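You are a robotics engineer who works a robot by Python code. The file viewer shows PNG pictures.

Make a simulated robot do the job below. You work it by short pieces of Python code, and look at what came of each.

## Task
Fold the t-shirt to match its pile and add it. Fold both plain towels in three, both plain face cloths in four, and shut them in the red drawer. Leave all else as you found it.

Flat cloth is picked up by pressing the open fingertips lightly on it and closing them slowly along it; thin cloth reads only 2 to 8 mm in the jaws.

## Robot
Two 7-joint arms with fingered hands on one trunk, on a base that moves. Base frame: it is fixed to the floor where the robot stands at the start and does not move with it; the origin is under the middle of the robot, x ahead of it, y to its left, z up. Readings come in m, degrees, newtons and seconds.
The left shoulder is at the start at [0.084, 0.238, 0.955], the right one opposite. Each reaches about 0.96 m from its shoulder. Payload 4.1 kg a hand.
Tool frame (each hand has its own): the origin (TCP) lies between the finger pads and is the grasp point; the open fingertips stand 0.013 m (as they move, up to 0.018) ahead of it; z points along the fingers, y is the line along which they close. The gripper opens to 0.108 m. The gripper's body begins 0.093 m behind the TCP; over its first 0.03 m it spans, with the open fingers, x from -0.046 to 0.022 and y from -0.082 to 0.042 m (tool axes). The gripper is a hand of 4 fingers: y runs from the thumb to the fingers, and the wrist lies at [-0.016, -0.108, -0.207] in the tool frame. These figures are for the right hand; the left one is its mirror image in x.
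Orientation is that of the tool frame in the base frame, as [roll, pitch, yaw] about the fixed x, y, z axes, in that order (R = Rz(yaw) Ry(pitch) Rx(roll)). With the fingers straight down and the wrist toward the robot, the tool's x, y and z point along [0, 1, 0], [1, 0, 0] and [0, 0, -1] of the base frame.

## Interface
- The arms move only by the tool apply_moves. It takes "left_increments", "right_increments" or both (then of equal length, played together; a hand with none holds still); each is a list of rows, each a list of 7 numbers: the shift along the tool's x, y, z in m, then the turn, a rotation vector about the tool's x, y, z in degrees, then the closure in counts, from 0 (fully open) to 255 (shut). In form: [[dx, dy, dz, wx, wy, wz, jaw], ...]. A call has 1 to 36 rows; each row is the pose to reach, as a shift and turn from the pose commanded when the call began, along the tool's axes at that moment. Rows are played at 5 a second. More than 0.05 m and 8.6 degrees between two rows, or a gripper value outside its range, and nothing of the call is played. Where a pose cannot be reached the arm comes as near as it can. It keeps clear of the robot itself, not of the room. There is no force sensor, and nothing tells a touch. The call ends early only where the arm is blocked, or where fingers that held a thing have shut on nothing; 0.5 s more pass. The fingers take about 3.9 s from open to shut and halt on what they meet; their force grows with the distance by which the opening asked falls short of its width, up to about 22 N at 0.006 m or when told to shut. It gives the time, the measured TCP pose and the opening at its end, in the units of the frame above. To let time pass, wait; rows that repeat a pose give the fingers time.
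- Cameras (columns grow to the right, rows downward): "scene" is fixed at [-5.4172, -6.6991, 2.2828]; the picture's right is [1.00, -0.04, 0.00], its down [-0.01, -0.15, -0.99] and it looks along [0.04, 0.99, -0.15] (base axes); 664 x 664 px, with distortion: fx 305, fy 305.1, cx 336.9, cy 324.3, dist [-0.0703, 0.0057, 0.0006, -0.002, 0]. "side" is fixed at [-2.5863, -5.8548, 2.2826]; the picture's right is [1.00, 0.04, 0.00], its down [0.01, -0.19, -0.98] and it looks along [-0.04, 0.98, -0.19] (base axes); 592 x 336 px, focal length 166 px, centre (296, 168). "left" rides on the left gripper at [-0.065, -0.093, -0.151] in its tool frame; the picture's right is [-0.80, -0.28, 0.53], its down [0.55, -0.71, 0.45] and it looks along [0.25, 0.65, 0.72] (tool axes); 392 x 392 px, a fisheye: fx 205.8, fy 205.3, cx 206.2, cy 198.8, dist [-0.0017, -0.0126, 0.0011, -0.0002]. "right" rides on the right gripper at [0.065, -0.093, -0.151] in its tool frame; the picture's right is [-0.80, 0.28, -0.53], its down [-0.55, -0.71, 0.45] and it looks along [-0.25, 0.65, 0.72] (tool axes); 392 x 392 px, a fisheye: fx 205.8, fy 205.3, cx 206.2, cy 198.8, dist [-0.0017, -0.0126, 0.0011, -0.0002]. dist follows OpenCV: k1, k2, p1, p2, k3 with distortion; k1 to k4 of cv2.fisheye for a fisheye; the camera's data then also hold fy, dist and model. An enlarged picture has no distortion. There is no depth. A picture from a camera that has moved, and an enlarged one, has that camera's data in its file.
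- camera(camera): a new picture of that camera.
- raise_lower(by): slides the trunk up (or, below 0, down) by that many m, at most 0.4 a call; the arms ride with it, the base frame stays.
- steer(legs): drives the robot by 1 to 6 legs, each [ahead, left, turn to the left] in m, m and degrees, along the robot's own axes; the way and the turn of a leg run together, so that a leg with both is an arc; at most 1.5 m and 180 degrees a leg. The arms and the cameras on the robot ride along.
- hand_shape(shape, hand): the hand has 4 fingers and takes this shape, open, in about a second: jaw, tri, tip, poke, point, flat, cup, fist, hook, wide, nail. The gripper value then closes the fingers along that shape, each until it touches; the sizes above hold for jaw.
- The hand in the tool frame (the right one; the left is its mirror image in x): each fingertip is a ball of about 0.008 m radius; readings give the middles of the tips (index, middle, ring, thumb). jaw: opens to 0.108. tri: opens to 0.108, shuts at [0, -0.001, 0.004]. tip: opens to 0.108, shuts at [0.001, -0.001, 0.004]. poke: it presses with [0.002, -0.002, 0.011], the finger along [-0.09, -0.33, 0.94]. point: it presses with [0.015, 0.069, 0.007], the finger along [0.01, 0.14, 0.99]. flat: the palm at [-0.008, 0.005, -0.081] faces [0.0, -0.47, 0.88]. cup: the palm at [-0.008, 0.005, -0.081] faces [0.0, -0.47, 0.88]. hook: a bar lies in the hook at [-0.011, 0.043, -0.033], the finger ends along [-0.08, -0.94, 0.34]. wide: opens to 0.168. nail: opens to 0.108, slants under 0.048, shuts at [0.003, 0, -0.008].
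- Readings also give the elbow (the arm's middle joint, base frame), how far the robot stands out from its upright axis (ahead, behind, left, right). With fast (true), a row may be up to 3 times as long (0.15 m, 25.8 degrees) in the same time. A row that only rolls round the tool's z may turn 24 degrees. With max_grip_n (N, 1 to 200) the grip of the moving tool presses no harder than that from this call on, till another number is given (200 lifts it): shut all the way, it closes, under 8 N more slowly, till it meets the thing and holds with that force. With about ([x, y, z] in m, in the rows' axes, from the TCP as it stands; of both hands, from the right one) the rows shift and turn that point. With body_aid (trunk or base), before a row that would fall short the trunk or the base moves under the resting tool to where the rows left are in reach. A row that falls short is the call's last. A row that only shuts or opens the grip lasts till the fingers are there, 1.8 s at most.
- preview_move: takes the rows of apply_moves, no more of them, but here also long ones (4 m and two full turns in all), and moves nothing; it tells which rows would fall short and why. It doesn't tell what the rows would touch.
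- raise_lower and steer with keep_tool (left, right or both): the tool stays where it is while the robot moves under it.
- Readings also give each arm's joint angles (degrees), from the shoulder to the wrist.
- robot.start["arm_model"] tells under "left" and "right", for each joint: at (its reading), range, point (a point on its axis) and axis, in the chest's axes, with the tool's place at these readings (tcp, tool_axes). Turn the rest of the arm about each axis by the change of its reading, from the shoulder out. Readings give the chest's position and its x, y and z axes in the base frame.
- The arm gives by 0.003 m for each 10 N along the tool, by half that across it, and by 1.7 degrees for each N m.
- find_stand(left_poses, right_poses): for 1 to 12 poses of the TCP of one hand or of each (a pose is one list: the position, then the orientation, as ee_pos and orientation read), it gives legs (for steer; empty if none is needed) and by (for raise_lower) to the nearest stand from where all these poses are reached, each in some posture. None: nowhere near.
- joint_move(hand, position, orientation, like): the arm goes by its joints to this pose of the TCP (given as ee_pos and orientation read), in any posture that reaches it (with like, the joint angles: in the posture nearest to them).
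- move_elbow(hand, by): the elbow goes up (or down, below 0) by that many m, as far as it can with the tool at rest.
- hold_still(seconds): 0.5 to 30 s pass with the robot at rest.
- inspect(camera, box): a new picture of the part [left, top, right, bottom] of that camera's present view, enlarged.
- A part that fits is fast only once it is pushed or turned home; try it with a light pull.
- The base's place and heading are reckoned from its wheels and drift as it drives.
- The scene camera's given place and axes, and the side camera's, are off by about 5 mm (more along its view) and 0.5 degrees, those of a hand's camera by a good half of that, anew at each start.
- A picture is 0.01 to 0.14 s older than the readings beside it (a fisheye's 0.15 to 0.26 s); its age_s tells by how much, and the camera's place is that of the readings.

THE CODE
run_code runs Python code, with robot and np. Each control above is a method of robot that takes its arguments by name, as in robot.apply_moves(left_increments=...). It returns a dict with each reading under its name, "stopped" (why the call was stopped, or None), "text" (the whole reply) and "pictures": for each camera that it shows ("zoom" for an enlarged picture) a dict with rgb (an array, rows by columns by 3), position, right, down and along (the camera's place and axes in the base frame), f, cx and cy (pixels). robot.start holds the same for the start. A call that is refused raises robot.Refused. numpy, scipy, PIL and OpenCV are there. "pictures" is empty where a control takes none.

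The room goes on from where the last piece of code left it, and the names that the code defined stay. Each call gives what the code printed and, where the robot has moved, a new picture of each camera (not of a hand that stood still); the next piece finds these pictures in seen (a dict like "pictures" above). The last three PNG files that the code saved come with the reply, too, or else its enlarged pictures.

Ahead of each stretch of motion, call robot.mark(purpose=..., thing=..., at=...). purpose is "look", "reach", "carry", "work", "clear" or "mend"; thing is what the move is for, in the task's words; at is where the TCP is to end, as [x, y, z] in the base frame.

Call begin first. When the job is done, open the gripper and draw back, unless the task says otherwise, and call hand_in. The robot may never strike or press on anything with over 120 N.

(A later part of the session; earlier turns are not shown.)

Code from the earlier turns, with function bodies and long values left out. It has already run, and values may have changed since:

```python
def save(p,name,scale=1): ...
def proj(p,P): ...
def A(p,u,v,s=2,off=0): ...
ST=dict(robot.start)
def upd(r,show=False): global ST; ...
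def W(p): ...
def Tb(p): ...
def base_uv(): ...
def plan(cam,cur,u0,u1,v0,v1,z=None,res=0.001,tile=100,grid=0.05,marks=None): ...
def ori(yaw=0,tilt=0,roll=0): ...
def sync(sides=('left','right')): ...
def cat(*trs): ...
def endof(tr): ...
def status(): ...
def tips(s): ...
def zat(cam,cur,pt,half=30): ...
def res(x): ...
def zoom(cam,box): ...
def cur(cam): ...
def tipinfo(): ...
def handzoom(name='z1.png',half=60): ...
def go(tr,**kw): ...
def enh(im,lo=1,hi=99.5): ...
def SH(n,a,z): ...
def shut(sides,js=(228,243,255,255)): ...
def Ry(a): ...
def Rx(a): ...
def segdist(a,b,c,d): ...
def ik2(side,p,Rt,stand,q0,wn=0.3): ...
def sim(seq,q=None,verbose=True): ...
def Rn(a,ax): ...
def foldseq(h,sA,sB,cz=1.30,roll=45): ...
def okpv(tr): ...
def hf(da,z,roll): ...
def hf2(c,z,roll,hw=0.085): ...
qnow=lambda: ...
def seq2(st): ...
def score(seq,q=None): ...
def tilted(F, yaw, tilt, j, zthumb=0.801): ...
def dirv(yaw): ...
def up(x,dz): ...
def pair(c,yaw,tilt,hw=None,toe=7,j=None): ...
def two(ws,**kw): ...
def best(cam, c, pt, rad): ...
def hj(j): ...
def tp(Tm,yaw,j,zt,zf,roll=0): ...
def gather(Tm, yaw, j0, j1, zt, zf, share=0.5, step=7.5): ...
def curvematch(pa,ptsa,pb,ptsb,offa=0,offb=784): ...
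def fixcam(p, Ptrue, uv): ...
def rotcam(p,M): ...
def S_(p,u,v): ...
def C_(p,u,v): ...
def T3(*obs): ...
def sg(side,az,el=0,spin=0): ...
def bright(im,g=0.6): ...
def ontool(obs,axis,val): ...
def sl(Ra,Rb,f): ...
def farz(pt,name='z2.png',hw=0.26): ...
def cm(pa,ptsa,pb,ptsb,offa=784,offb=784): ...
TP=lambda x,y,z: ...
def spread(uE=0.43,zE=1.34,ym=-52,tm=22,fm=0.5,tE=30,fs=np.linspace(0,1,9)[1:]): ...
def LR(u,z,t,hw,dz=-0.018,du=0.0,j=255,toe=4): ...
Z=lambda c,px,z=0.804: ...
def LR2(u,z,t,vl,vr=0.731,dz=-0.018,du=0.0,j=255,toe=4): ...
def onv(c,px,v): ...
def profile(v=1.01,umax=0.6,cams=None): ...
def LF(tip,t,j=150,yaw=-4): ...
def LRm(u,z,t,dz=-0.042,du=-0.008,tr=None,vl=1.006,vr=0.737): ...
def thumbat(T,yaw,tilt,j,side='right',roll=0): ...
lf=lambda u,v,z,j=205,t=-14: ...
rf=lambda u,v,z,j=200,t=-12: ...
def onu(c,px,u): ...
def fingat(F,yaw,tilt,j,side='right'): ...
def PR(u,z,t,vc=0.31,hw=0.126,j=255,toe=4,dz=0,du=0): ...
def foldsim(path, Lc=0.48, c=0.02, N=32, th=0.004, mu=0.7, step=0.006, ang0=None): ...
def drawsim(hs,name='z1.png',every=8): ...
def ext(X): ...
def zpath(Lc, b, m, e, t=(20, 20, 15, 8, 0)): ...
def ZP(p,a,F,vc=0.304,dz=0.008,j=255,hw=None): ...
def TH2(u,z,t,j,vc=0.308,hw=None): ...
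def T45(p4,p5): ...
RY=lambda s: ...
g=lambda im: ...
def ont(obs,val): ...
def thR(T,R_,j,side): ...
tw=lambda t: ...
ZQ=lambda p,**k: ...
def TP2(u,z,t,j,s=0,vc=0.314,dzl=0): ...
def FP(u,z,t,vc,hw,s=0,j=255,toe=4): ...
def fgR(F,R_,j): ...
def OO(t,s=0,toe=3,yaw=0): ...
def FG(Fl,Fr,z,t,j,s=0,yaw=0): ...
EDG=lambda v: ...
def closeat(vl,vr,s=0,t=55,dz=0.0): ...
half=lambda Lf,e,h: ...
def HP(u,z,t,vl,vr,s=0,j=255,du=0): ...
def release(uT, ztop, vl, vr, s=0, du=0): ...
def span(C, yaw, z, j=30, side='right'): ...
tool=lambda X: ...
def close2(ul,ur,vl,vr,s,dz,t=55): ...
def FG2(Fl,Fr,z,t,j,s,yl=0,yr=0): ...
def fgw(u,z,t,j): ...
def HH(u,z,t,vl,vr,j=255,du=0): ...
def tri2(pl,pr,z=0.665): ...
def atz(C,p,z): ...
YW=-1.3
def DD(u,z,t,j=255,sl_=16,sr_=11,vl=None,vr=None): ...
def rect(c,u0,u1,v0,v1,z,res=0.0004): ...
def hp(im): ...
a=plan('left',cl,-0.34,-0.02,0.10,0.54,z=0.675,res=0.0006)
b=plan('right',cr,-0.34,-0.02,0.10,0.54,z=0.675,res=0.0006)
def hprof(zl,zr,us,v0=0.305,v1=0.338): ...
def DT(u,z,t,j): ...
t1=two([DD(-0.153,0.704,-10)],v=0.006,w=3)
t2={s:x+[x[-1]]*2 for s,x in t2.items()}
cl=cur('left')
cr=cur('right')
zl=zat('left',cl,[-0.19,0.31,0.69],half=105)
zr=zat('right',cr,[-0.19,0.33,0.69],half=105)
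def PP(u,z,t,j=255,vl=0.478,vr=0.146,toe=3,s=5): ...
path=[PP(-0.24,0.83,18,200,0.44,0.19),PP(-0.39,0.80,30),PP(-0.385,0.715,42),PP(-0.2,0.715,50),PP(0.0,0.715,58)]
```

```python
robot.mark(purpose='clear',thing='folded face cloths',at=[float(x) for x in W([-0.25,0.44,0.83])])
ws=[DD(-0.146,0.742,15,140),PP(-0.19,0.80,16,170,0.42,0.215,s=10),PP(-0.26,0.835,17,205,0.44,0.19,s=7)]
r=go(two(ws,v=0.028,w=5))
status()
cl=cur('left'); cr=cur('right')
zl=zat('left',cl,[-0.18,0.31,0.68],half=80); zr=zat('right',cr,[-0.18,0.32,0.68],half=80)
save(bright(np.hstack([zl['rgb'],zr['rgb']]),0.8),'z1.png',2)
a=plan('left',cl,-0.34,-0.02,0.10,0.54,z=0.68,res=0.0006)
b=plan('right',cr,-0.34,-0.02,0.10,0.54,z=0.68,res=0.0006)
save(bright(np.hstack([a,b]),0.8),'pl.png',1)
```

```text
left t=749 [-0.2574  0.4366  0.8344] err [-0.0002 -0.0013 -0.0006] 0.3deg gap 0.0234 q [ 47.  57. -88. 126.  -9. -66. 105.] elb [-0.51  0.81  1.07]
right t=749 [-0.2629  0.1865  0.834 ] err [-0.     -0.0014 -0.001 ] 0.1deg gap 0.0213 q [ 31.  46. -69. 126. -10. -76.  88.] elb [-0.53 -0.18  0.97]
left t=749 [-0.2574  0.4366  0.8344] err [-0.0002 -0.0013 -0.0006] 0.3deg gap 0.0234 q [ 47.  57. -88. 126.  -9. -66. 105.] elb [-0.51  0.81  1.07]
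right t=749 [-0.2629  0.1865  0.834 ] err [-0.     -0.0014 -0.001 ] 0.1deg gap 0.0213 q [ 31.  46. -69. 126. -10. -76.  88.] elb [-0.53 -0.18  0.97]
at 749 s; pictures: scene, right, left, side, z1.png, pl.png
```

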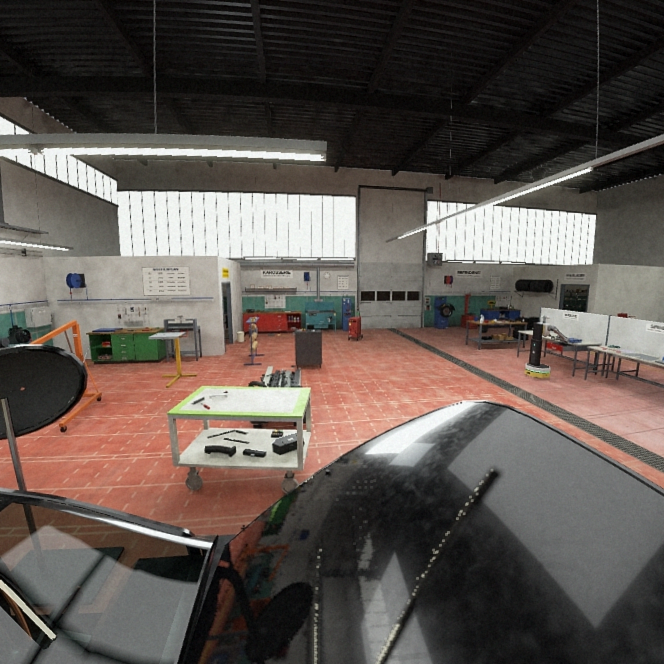

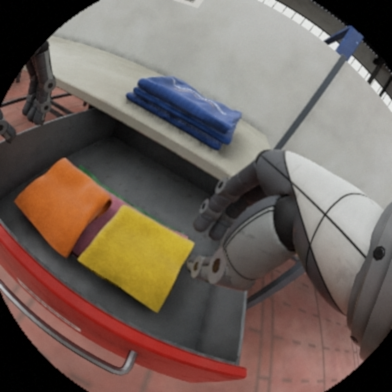

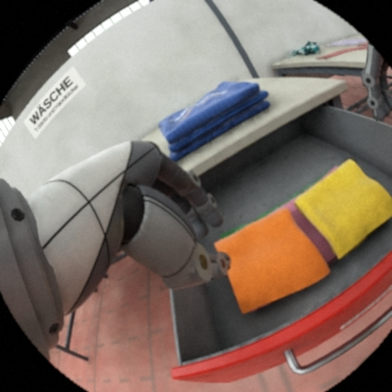

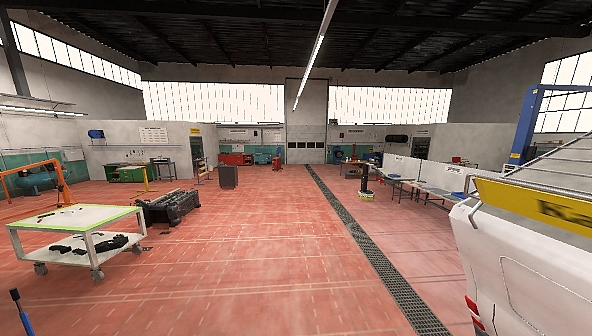

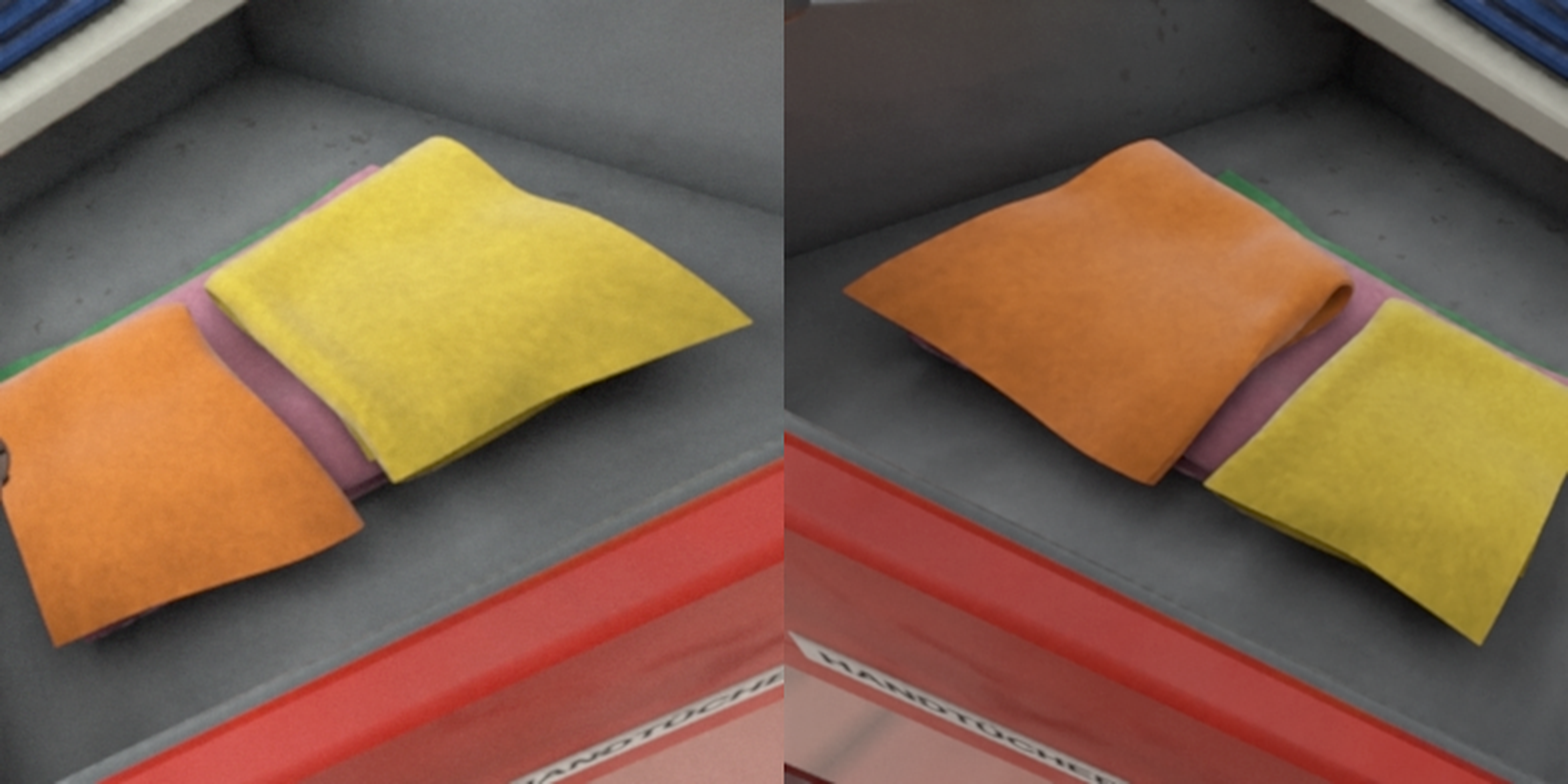

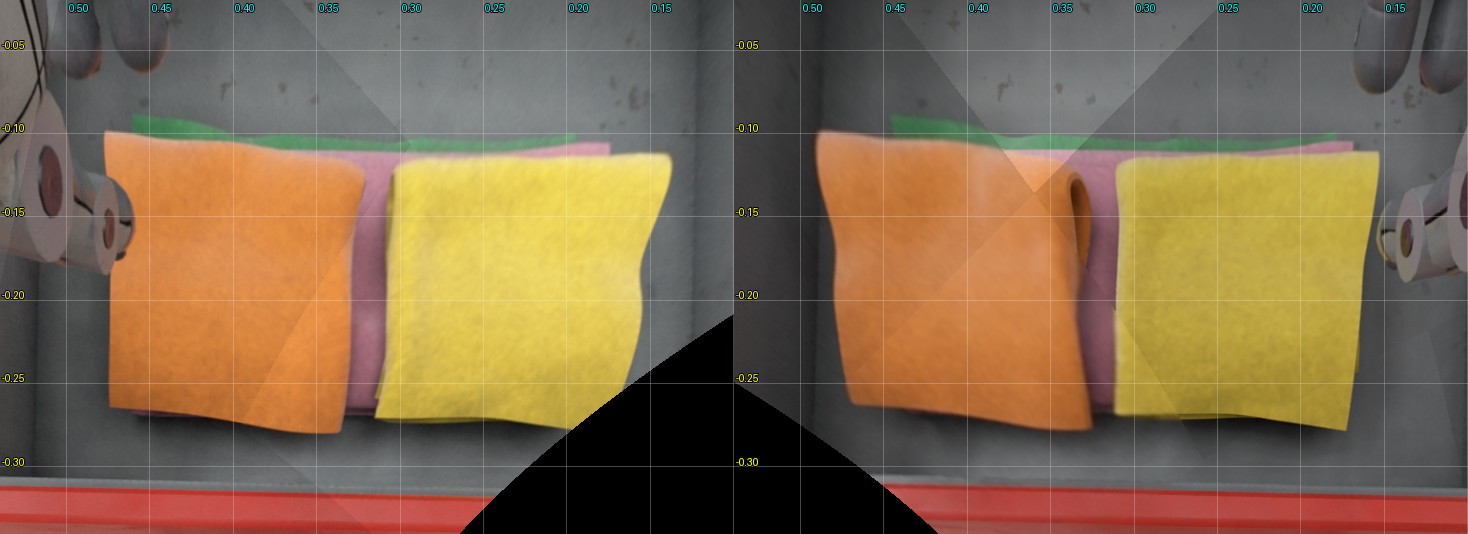

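```python
def prof(vc,us,half=38,wv=0.022):
    out=[]
    zl=zat('left',cl,[-0.19,vc,0.685],half=half); zr=zat('right',cr,[-0.19,vc,0.685],half=half)
    for uc in us:
        sc=[]; zs=np.arange(0.65,0.725,0.002)
        for z in zs:
            a=hp(rect(zl,uc-0.016,uc+0.016,vc-wv,vc+wv,z))[12:-12,12:-12]; b=hp(rect(zr,uc-0.016,uc+0.016,vc-wv,vc+wv,z))[12:-12,12:-12]
            sc.append(np.corrcoef(a.ravel(),b.ravel())[0,1])
        i=int(np.nanargmax(sc)); out.append('%.3f(%.1f)'%(zs[i],sc[i]))
    print(vc,' '.join(out)); return zl,zr
us=np.arange(-0.255,-0.12,0.015); print(us.round(3))
for vc in (0.435,0.375,0.27,0.21): prof(vc,us)
zl,zr=prof(0.322,us,wv=0.011)
save(bright(np.hstack([zl['rgb'],zr['rgb']]),0.7),'z1.png',2)
```

```text
[-0.255 -0.24  -0.225 -0.21  -0.195 -0.18  -0.165 -0.15  -0.135 -0.12 ]
0.435 0.650(0.5) 0.650(0.4) 0.682(0.4) 0.686(0.4) 0.686(0.4) 0.712(0.5) 0.688(0.6) 0.712(0.7) 0.698(0.9) 0.692(1.0)
0.375 0.676(0.3) 0.662(0.1) 0.686(0.3) 0.686(0.5) 0.688(0.4) 0.686(0.3) 0.722(0.5) 0.708(0.8) 0.694(0.9) 0.692(0.9)
0.27 0.678(0.4) 0.686(0.2) 0.688(0.2) 0.690(0.4) 0.688(0.3) 0.688(0.5) 0.720(0.8) 0.712(0.8) 0.716(0.8) 0.700(0.8)
0.21 0.672(0.3) 0.686(0.2) 0.688(0.1) 0.706(0.2) 0.688(0.3) 0.690(0.3) 0.720(0.5) 0.704(0.4) 0.694(0.2) 0.682(0.6)
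0.322 0.700(0.2) 0.710(0.5) 0.712(0.5) 0.688(0.4) 0.684(0.4) 0.680(0.6) 0.678(0.8) 0.720(0.7) 0.716(0.7) 0.702(0.8)
at 749 s; pictures: z1.png
```

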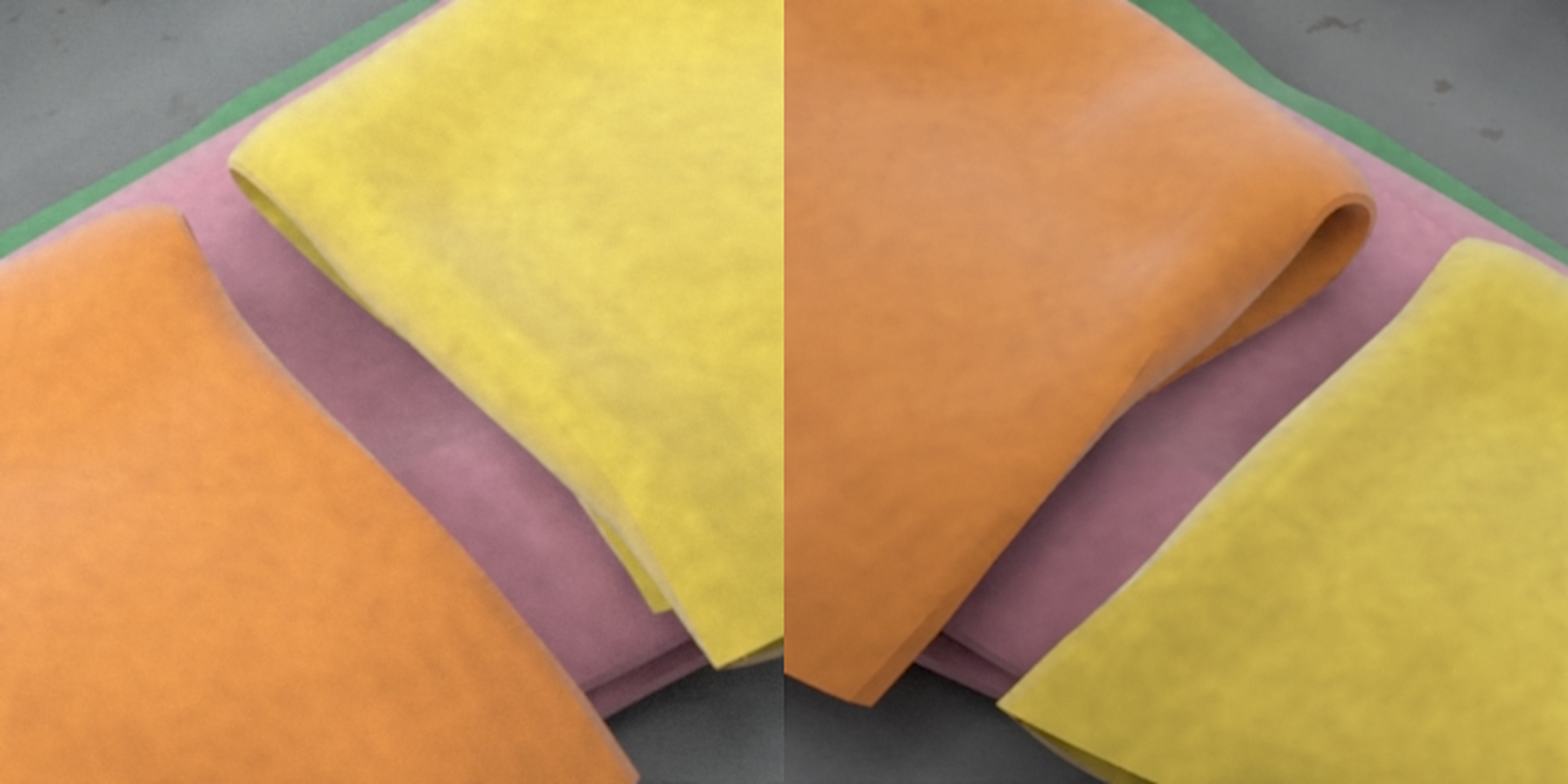

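```python
robot.mark(purpose='reach',thing='red drawer',at=[float(x) for x in W([-0.395,0.478,0.70])])
ws=[PP(-0.34,0.825,32,235,0.465,0.162),PP(-0.395,0.785,48,255)]
tr=two(ws,v=0.025,w=5.5)
sim([((*base_uv(),1.203),w[0],w[1]) for w in ws]+[((*base_uv(),1.118),*PP(u,0.70,t)) for u,t in [(-0.395,48),(-0.36,50),(-0.2,56),(-0.005,61)]],q=qnow())
r=go(tr,max_grip_n=200)
status()
cl=cur('left'); cr=cur('right')
```

```text
L e0.000 [ 30  60 -90 129 -43 -72 110] elb[-0.59  0.83  1.02] R e0.000 [ 16  47 -76 129 -44 -77  95] elb[-0.62 -0.2   0.94] d=0.32
 L e0.000 [ 21  57 -95 115 -73 -78 125] elb[-0.63  0.83  0.99] R e0.000 [ 10  48 -85 116 -74 -78 114] elb[-0.66 -0.21  0.93] d=0.35
 L e0.000 [ 20  57 -94 115 -73 -78 125] elb[-0.64  0.83  0.9 ] R e0.000 [ 10  48 -85 116 -74 -78 114] elb[-0.66 -0.21  0.84] d=0.35
 L e0.000 [ 22  56 -92 112 -72 -75 127] elb[-0.62  0.82  0.9 ] R e0.000 [ 13  48 -83 112 -73 -77 116] elb[-0.64 -0.21  0.85] d=0.35
 L e0.000 [ 34  49 -86  91 -69 -65 138] elb[-0.55  0.78  0.9 ] R e0.000 [ 26  44 -78  93 -69 -67 128] elb[-0.55 -0.18  0.86] d=0.35
 L e0.000 [ 49  32 -88  48 -74 -53 164] elb[-0.45  0.67  0.91] R e0.000 [ 44  32 -80  54 -72 -55 153] elb[-0.45 -0.09  0.89] d=0.35
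left t=752 [-0.3917  0.478   0.7831] err [-0.0004 -0.001  -0.0019] 0.1deg gap 0.0 q [ 21.  56. -94. 115. -72. -78. 125.] elb [-0.64  0.83  0.98]
right t=752 [-0.3988  0.1452  0.7832] err [ 0.0001 -0.0018 -0.0018] 0.3deg gap 0.0 q [  8.  48. -81. 115. -75. -75. 114.] elb [-0.68 -0.21  0.93]
left t=752 [-0.3917  0.478   0.7831] err [-0.0004 -0.001  -0.0019] 0.1deg gap 0.0 q [ 21.  56. -94. 115. -72. -78. 125.] elb [-0.64  0.83  0.98]
right t=752 [-0.3988  0.1452  0.7832] err [ 0.0001 -0.0018 -0.0018] 0.3deg gap 0.0 q [  8.  48. -81. 115. -75. -75. 114.] elb [-0.68 -0.21  0.93]
at 751 s; pictures: scene, right, left, side
```

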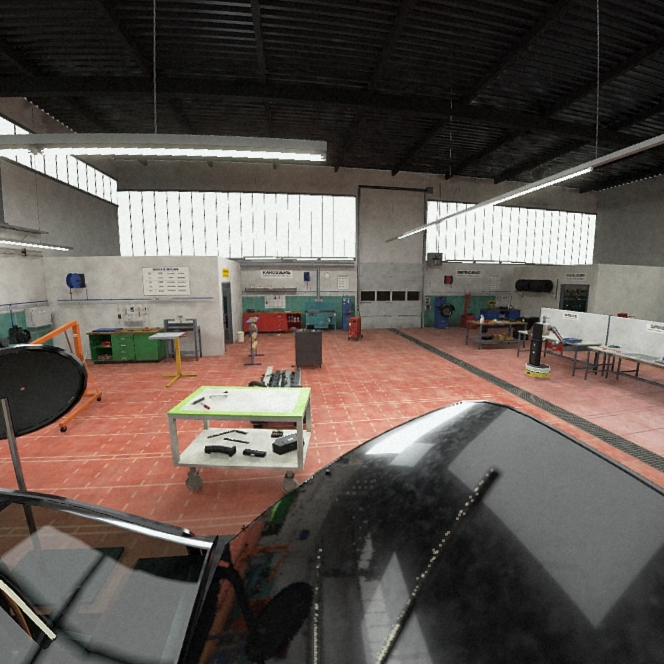

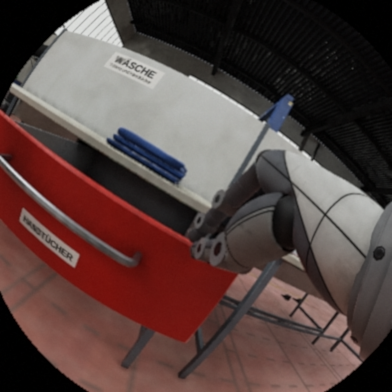

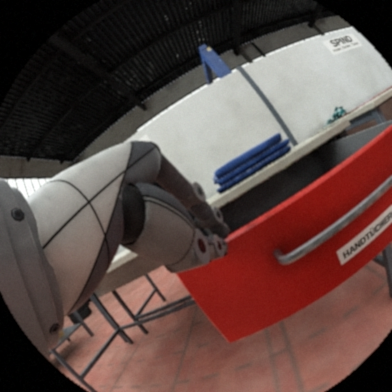

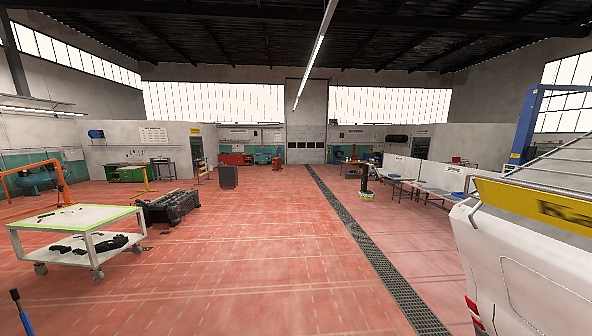

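```python
zl=zat('left',cl,[-0.352,0.33,0.70],half=65); zr=zat('right',cr,[-0.352,0.30,0.70],half=75)
save(bright(np.hstack([zl['rgb'],zr['rgb']]),0.8),'z1.png',2)
for c,n in ((cl,'L'),(cr,'R')):
    print(n,proj(c,W([-0.352,0.316,0.68])).round(0))
print('left post',onu(cl,(280,253),-0.349),'right post',onu(cr,(137,257),-0.355))
print('panel bottom corners',onu(cl,(230,342),-0.347),onu(cr,(183,342),-0.357))
```

```text
L [[364. 228.]]
R [[ 46. 227.]]
left post [-0.349  0.429  0.719] right post [-0.355  0.191  0.72 ]
panel bottom corners [-0.347  0.547  0.629] [-0.357  0.079  0.629]
at 751 s; pictures: z1.png
```

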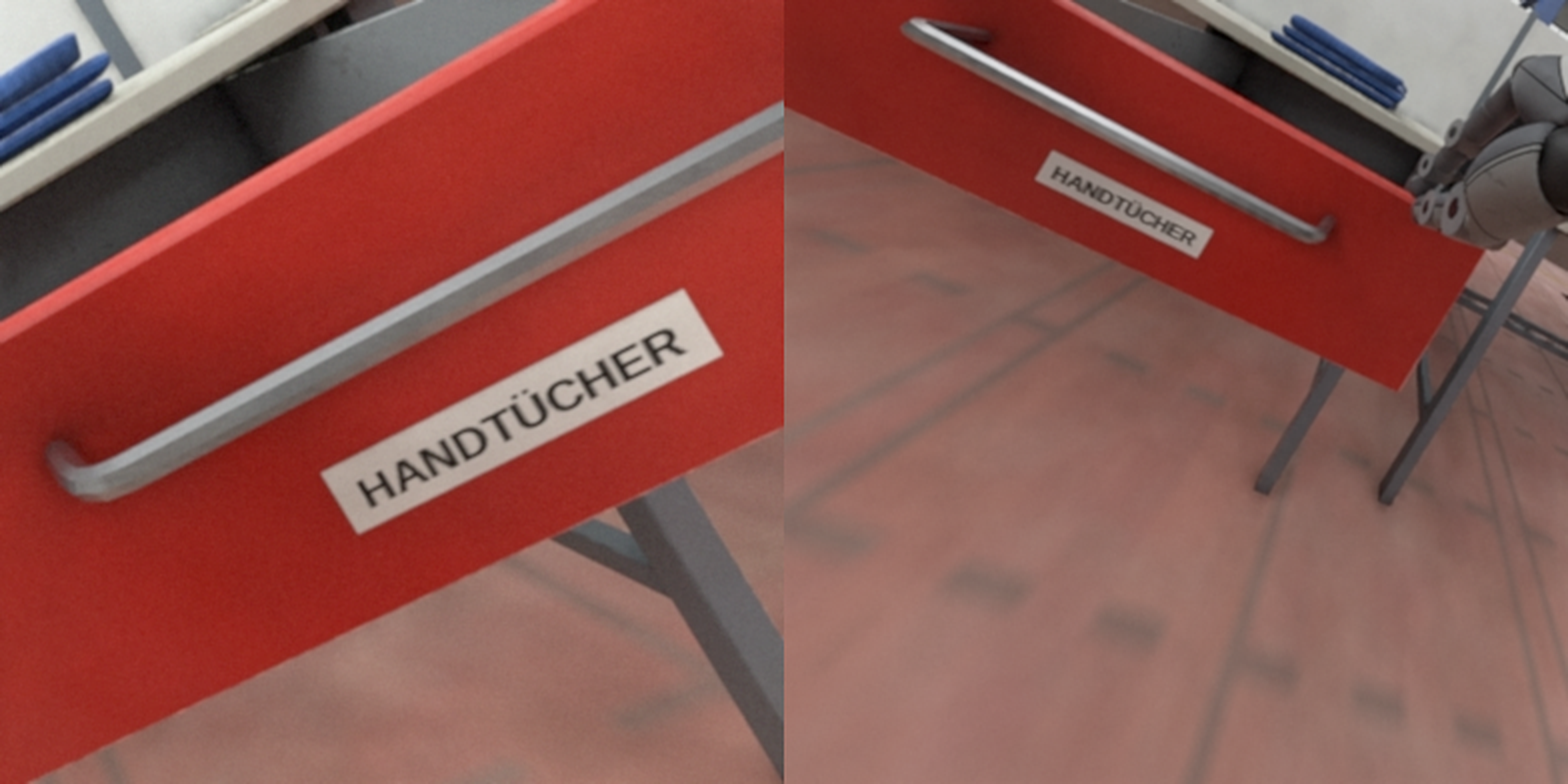

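```python
for a,b in [((320,472),(1051,150)),((359,534),(1035,180)),((684,289),(1214,230)),((724,354),(1199,258))]:
    print(T3(A(zl,*a),A(zr,*b,off=784)))
r=robot.raise_lower(by=-0.085); upd(r); sync()
print(r['stopped']); status(); print(base_uv())
t1=two([PP(-0.372,0.70,49)],v=0.01,w=4)
t2=two([PP(-0.20,0.70,56),PP(-0.03,0.70,61)],v=0.02,w=4,start=endof(t1))
t3=two([PP(0.0,0.70,61)],v=0.005,w=4,start=endof(t2))
print(len(t1['left']),len(t2['left']),okpv(cat(cat(t1,t2),t3)))
```

```text
(array([-0.354,  0.366,  0.679]), [0.0, 0.0])
(array([-0.353,  0.366,  0.656]), [0.0003, 0.0003])
(array([-0.356,  0.256,  0.68 ]), [0.0005, 0.0005])
(array([-0.356,  0.255,  0.657]), [0.0004, 0.0004])
None
left t=753 [-0.3913  0.4781  0.6995] err [0. 0. 0.] 0.0deg gap 0.0 q [ 22.  56. -95. 115. -72. -78. 125.] elb [-0.64  0.83  0.9 ]
right t=753 [-0.3987  0.1453  0.6996] err [0. 0. 0.] 0.0deg gap 0.0 q [  8.  48. -81. 115. -75. -75. 114.] elb [-0.68 -0.21  0.84]
(np.float64(-0.813731900317374), np.float64(0.28730352313516005), np.float64(1.2999999999999998))
3 21 (True, 'every row is in reach\nleft ')
at 753 s; pictures: scene, right, left, side
```

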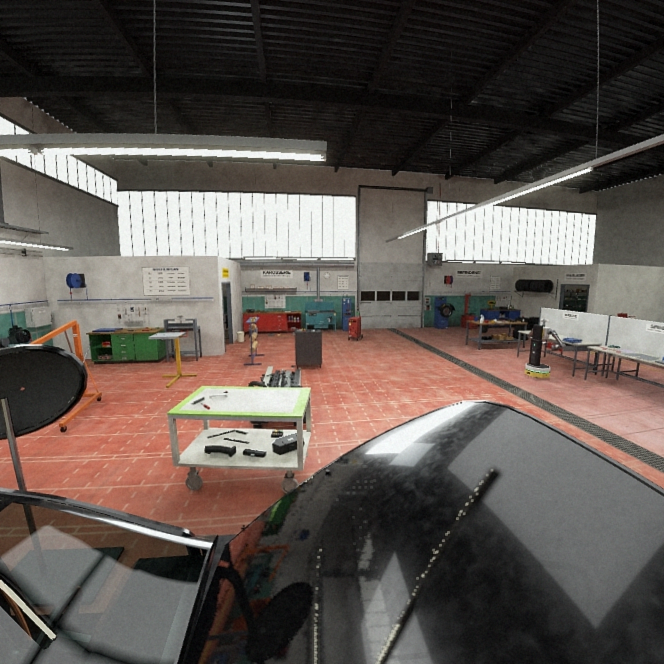

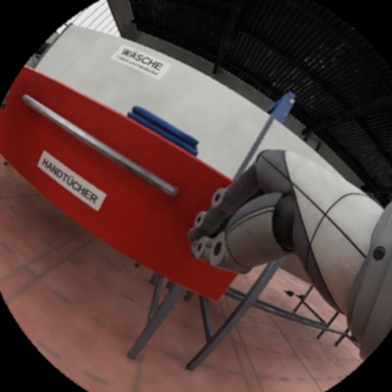

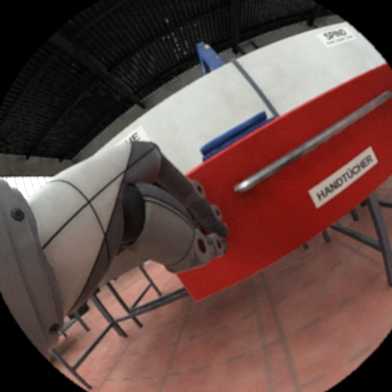

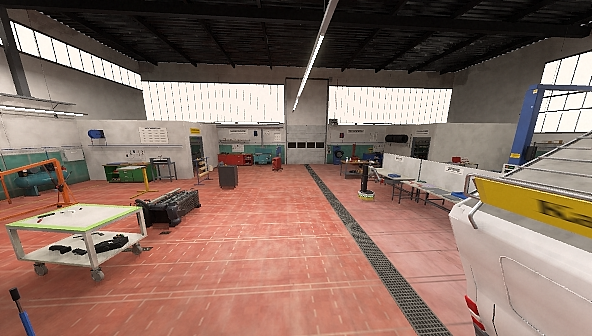

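```python
robot.mark(purpose='work',thing='red drawer',at=[float(x) for x in W([-0.005,0.47,0.70])])
t1=two([PP(-0.371,0.70,49)],n=3,ease=False)
t2=two([PP(-0.20,0.70,56),PP(-0.035,0.70,61)],v=0.018,w=4,start=endof(t1))
r=go(cat(t1,t2))
status(); tipinfo(); print(base_uv())
cl=cur('left'); cr=cur('right')
zl=zat('left',cl,[-0.02,0.31,0.72],half=70); zr=zat('right',cr,[-0.02,0.30,0.72],half=70)
save(bright(np.hstack([zl['rgb'],zr['rgb']]),0.8),'z1.png',2)
handzoom('z2.png',90)
```

```text
left t=759 [-0.035   0.4696  0.6994] err [-0.0037 -0.0012 -0.0006] 0.2deg gap 0.0 q [ 46.  35. -86.  56. -73. -56. 158.] elb [-0.47  0.69  0.9 ]
right t=759 [-0.0429  0.1398  0.699 ] err [-0.004   0.0009 -0.001 ] 0.2deg gap 0.0005 q [ 38.  34. -73.  61. -76. -54. 148.] elb [-0.48 -0.1   0.87]
left t=759 [-0.035   0.4696  0.6994] err [-0.0037 -0.0012 -0.0006] 0.2deg gap 0.0 q [ 46.  35. -86.  56. -73. -56. 158.] elb [-0.47  0.69  0.9 ]
right t=759 [-0.0429  0.1398  0.699 ] err [-0.004   0.0009 -0.001 ] 0.2deg gap 0.0005 q [ 38.  34. -73.  61. -76. -54. 148.] elb [-0.48 -0.1   0.87]
left tips z [0.6928 0.6902 0.6926 0.6844] tool [ 0.0031  0.0035  0.0007  0.0027  0.0026 -0.0003 -0.0074  0.0012]
right tips z [0.6916 0.6911 0.6914 0.6833] tool [ 0.0018  0.0029  0.0016  0.0017  0.0017 -0.0003 -0.0079  0.0017]
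(np.float64(-0.813731900317374), np.float64(0.28730352313516005), np.float64(1.2999999999999998))
at 759 s; pictures: scene, right, left, side, z1.png, z2.png
```

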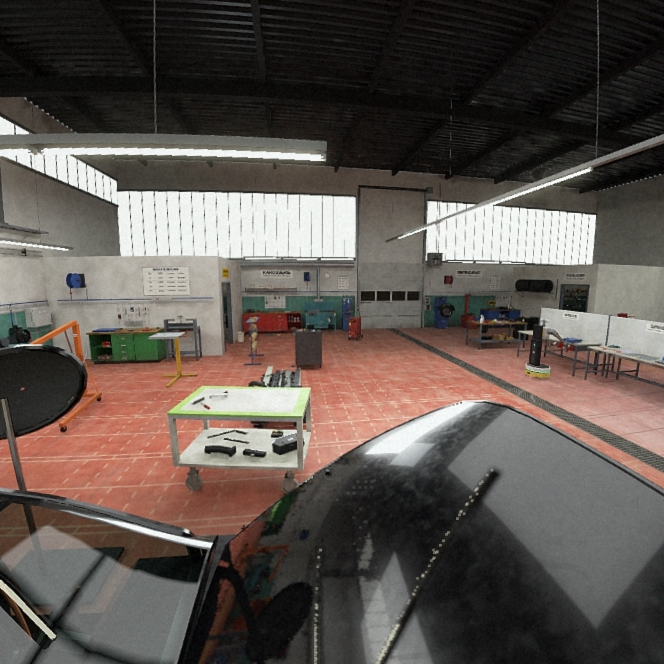

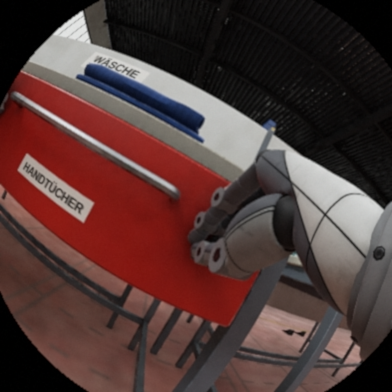

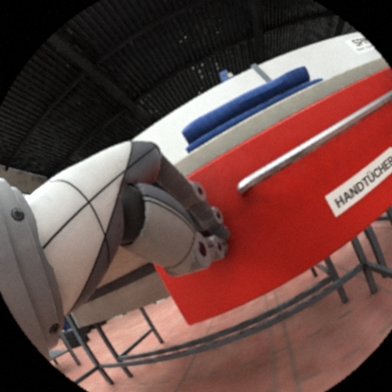

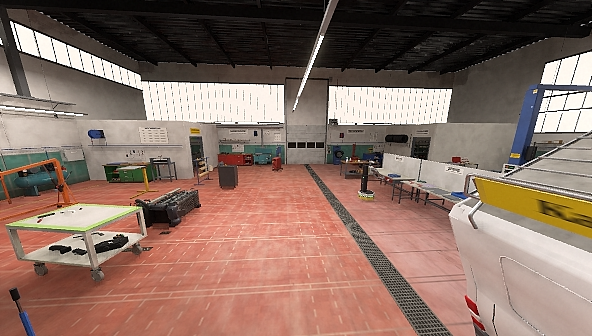

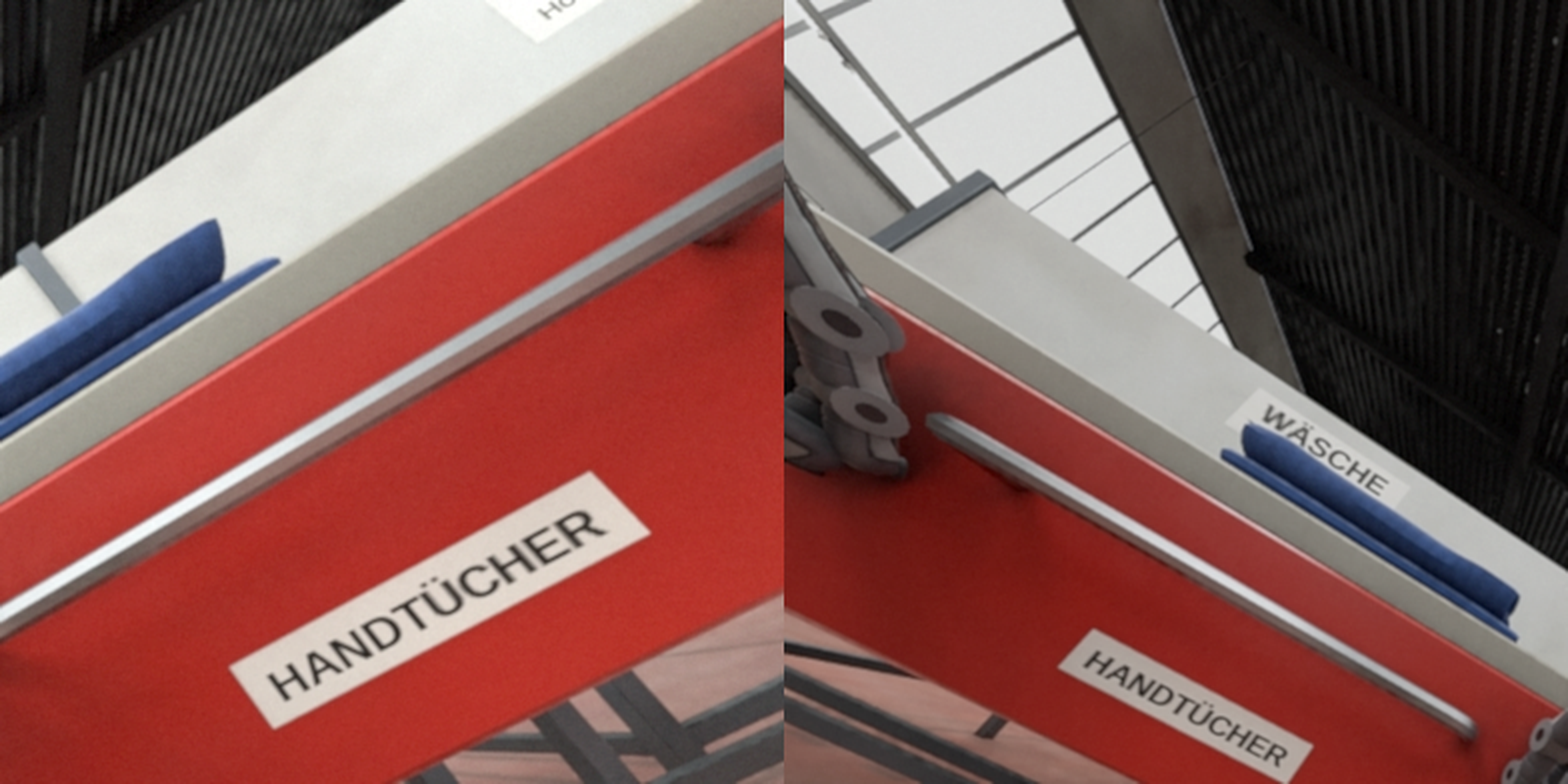

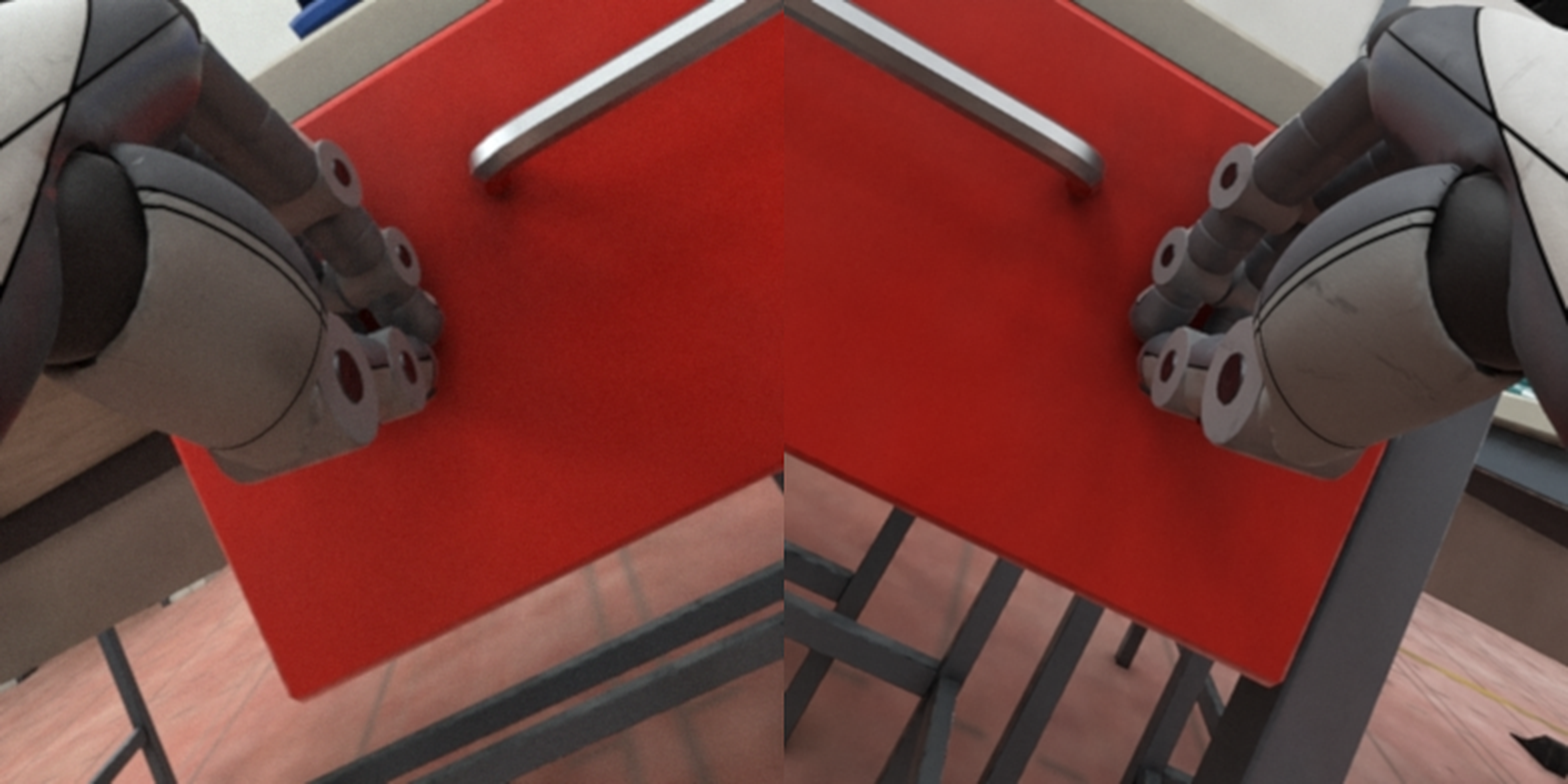

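```python
for a,b in [((229,667),(1093,629)),((274,730),(1058,665)),((591,470),(1313,745))]:
    print(T3(A(zl,*a),A(zr,*b,off=784)))
for s in ('left','right'): print(s,np.round(tips(s),4))
```

```text
(array([-0.03 ,  0.358,  0.68 ]), [0.0003, 0.0003])
(array([-0.03 ,  0.358,  0.658]), [0.0007, 0.0007])
(array([-0.034,  0.248,  0.68 ]), [0.0003, 0.0003])
left [[-0.0318  0.4607  0.7008]
 [-0.0308  0.4795  0.6982]
 [-0.03    0.4964  0.7006]
 [-0.0378  0.4679  0.6924]]
right [[-0.0405  0.1489  0.6996]
 [-0.0396  0.1301  0.6991]
 [-0.0394  0.1129  0.6994]
 [-0.0453  0.1403  0.6913]]
at 759 s; pictures: none, as the robot has not moved
```

```python
tr=two([PP(0.003,0.70,60)],v=0.006,w=4)
r=go(tr)
status(); tipinfo(); print(base_uv())
cl=cur('left'); cr=cur('right')
zl=zat('left',cl,[0.01,0.31,0.70],half=70); zr=zat('right',cr,[0.01,0.30,0.70],half=70)
save(bright(np.hstack([zl['rgb'],zr['rgb']]),0.8),'z1.png',2)
handzoom('z2.png',110)
```

```text
left t=761 [0.0018 0.4688 0.7   ] err [-0.0049 -0.0012  0.    ] 0.2deg gap 0.0 q [ 50.  31. -89.  47. -73. -52. 164.] elb [-0.45  0.67  0.91]
right t=761 [-0.0063  0.1389  0.6995] err [-0.0054  0.001  -0.0005] 0.3deg gap 0.0008 q [ 42.  31. -73.  52. -77. -50. 153.] elb [-0.46 -0.08  0.88]
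left t=761 [0.0018 0.4688 0.7   ] err [-0.0049 -0.0012  0.    ] 0.2deg gap 0.0 q [ 50.  31. -89.  47. -73. -52. 164.] elb [-0.45  0.67  0.91]
right t=761 [-0.0063  0.1389  0.6995] err [-0.0054  0.001  -0.0005] 0.3deg gap 0.0008 q [ 42.  31. -73.  52. -77. -50. 153.] elb [-0.46 -0.08  0.88]
left tips z [0.6928 0.6906 0.6937 0.6851] tool [ 0.002   0.0027 -0.0005  0.0011  0.0031 -0.0005 -0.0074  0.0012]
right tips z [0.692  0.6898 0.6919 0.6838] tool [ 0.0018  0.0029 -0.0005  0.0017  0.0017 -0.0003 -0.0079  0.0017]
(np.float64(-0.8138313883882567), np.float64(0.28731362876487837), np.float64(1.2999999999999998))
at 761 s; pictures: scene, right, left, side, z1.png, z2.png
```

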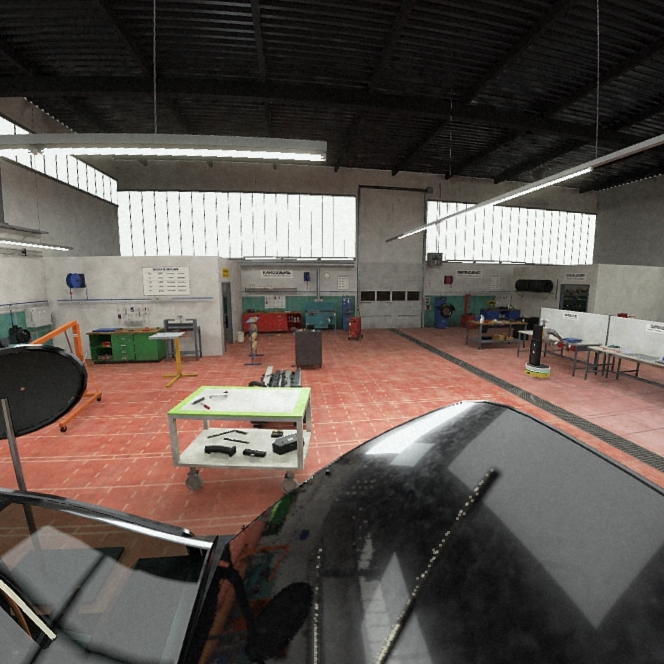

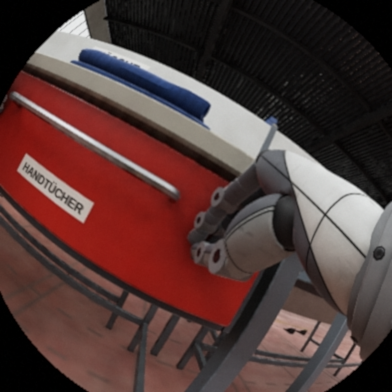

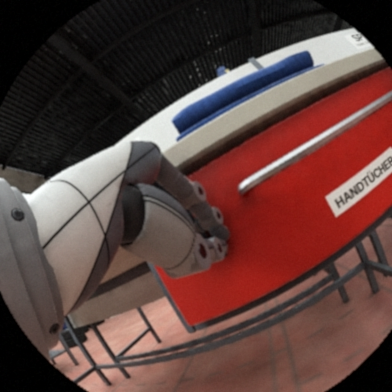

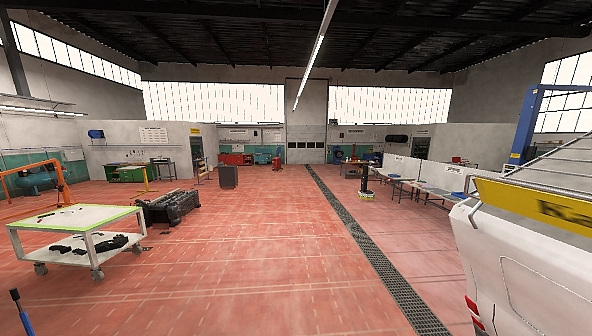

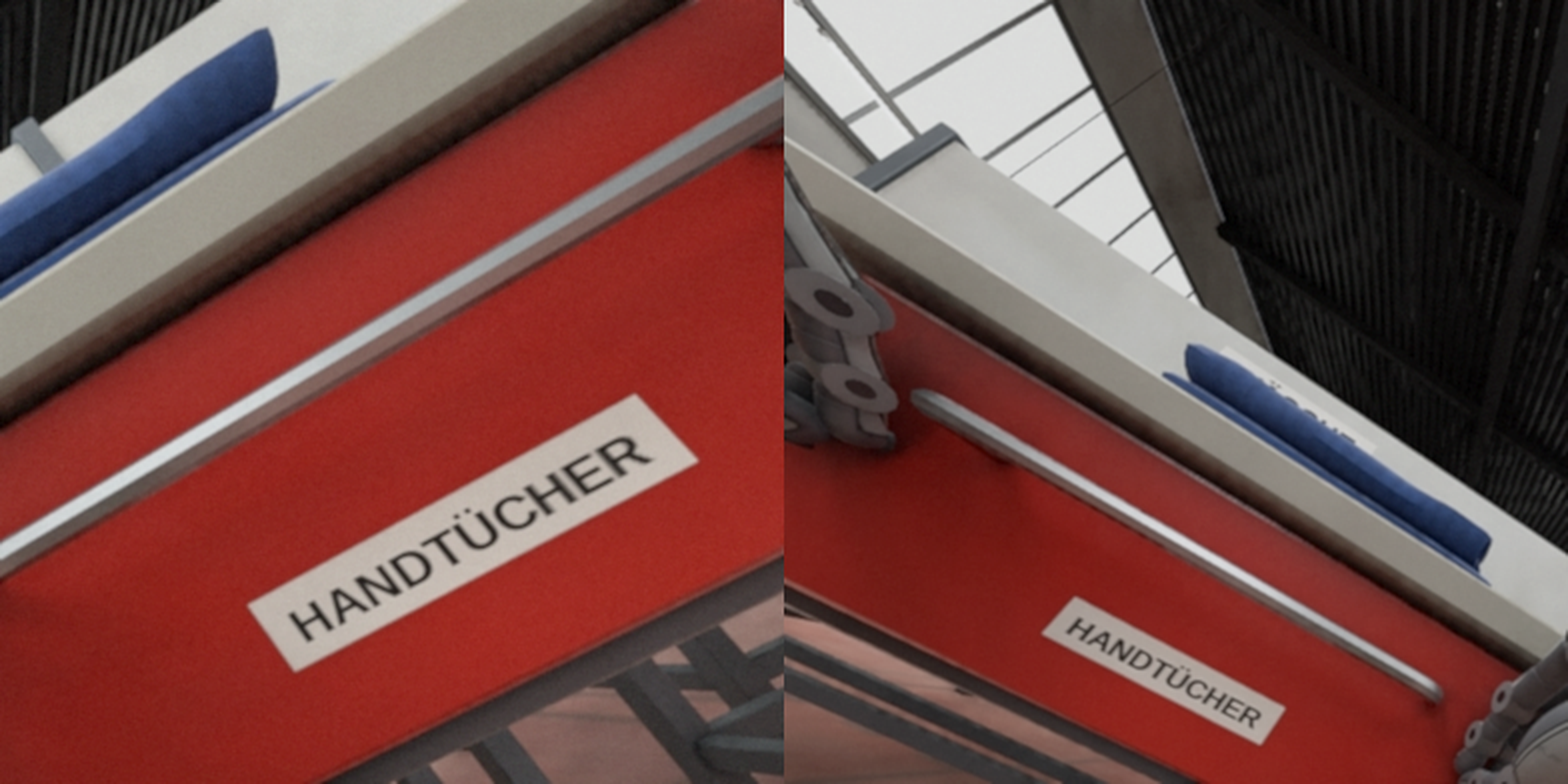

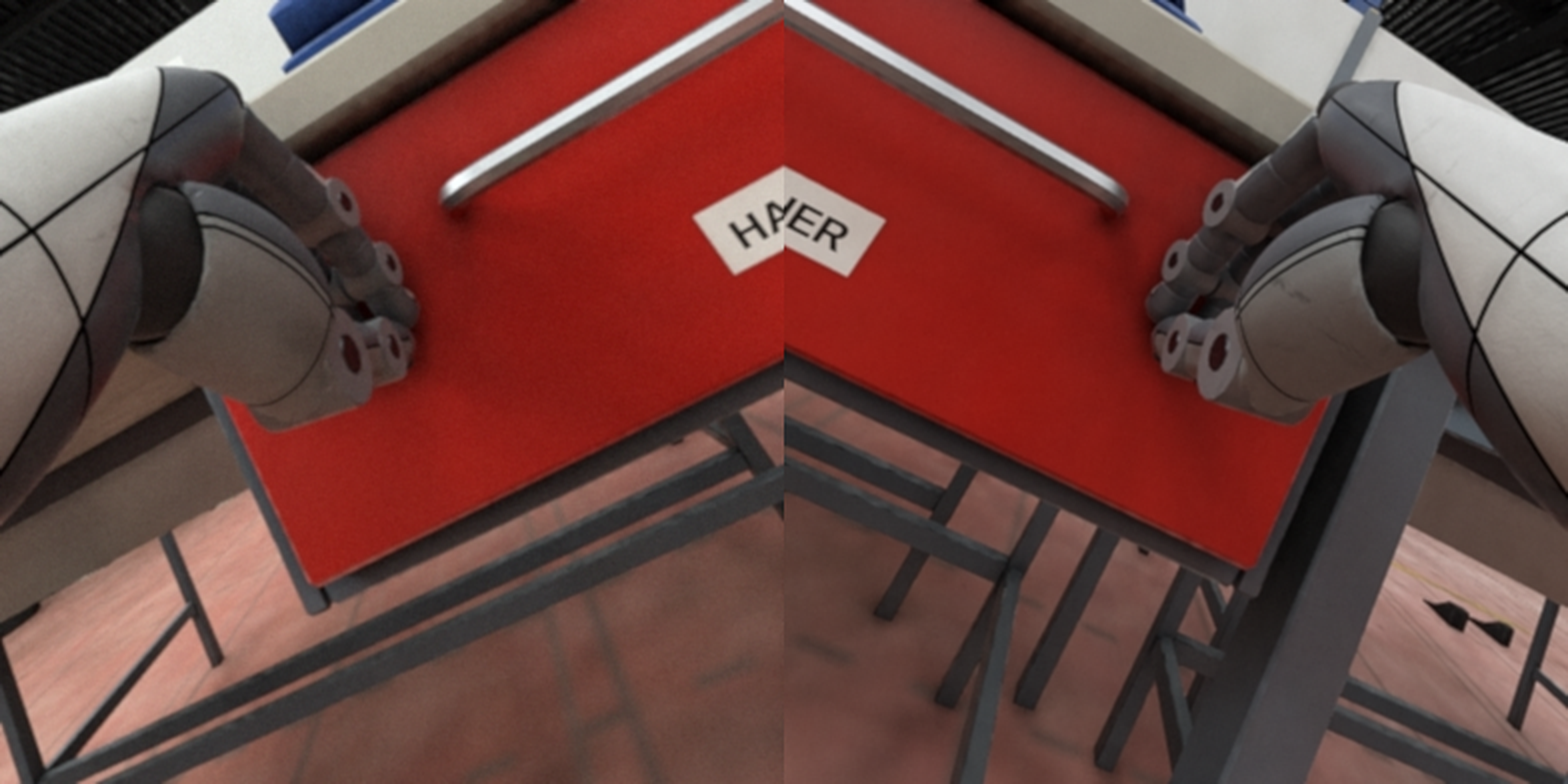

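```python
for a,b in [((247,605),(1075,597)),((297,671),(1042,633)),((636,393),(1285,707)),((699,461),(1260,745))]:
    print(T3(A(zl,*a),A(zr,*b,off=784)))
# lower edge of the slab's face and upper edge, on the planes z=0.776 / 0.797
for c,off,pts in [(zl,0,[(0,395),(300,220),(640,15)]),(zr,784,[(850,215),(1150,412),(1500,640)])]:
    print([Z(*A(c,*p,off=off),0.776) for p in pts])
ref_l=zoom('left',[290,150,390,250]); ref_r=zoom('right',[170,230,290,350])
```

```text
(array([0.007, 0.357, 0.68 ]), [0.0001, 0.0001])
(array([0.006, 0.357, 0.658]), [0.0004, 0.0004])
(array([0.002, 0.248, 0.681]), [0.0, 0.0])
(array([0.003, 0.247, 0.658]), [0.0, 0.0])
[array([0.004, 0.383, 0.776]), array([0.012, 0.274, 0.776]), array([0.016, 0.162, 0.776])]
[array([-0.013,  0.496,  0.776]), array([-0.007,  0.375,  0.776]), array([0.001, 0.166, 0.776])]
at 761 s; pictures: 2778_zoom.png, 2779_zoom.png
```

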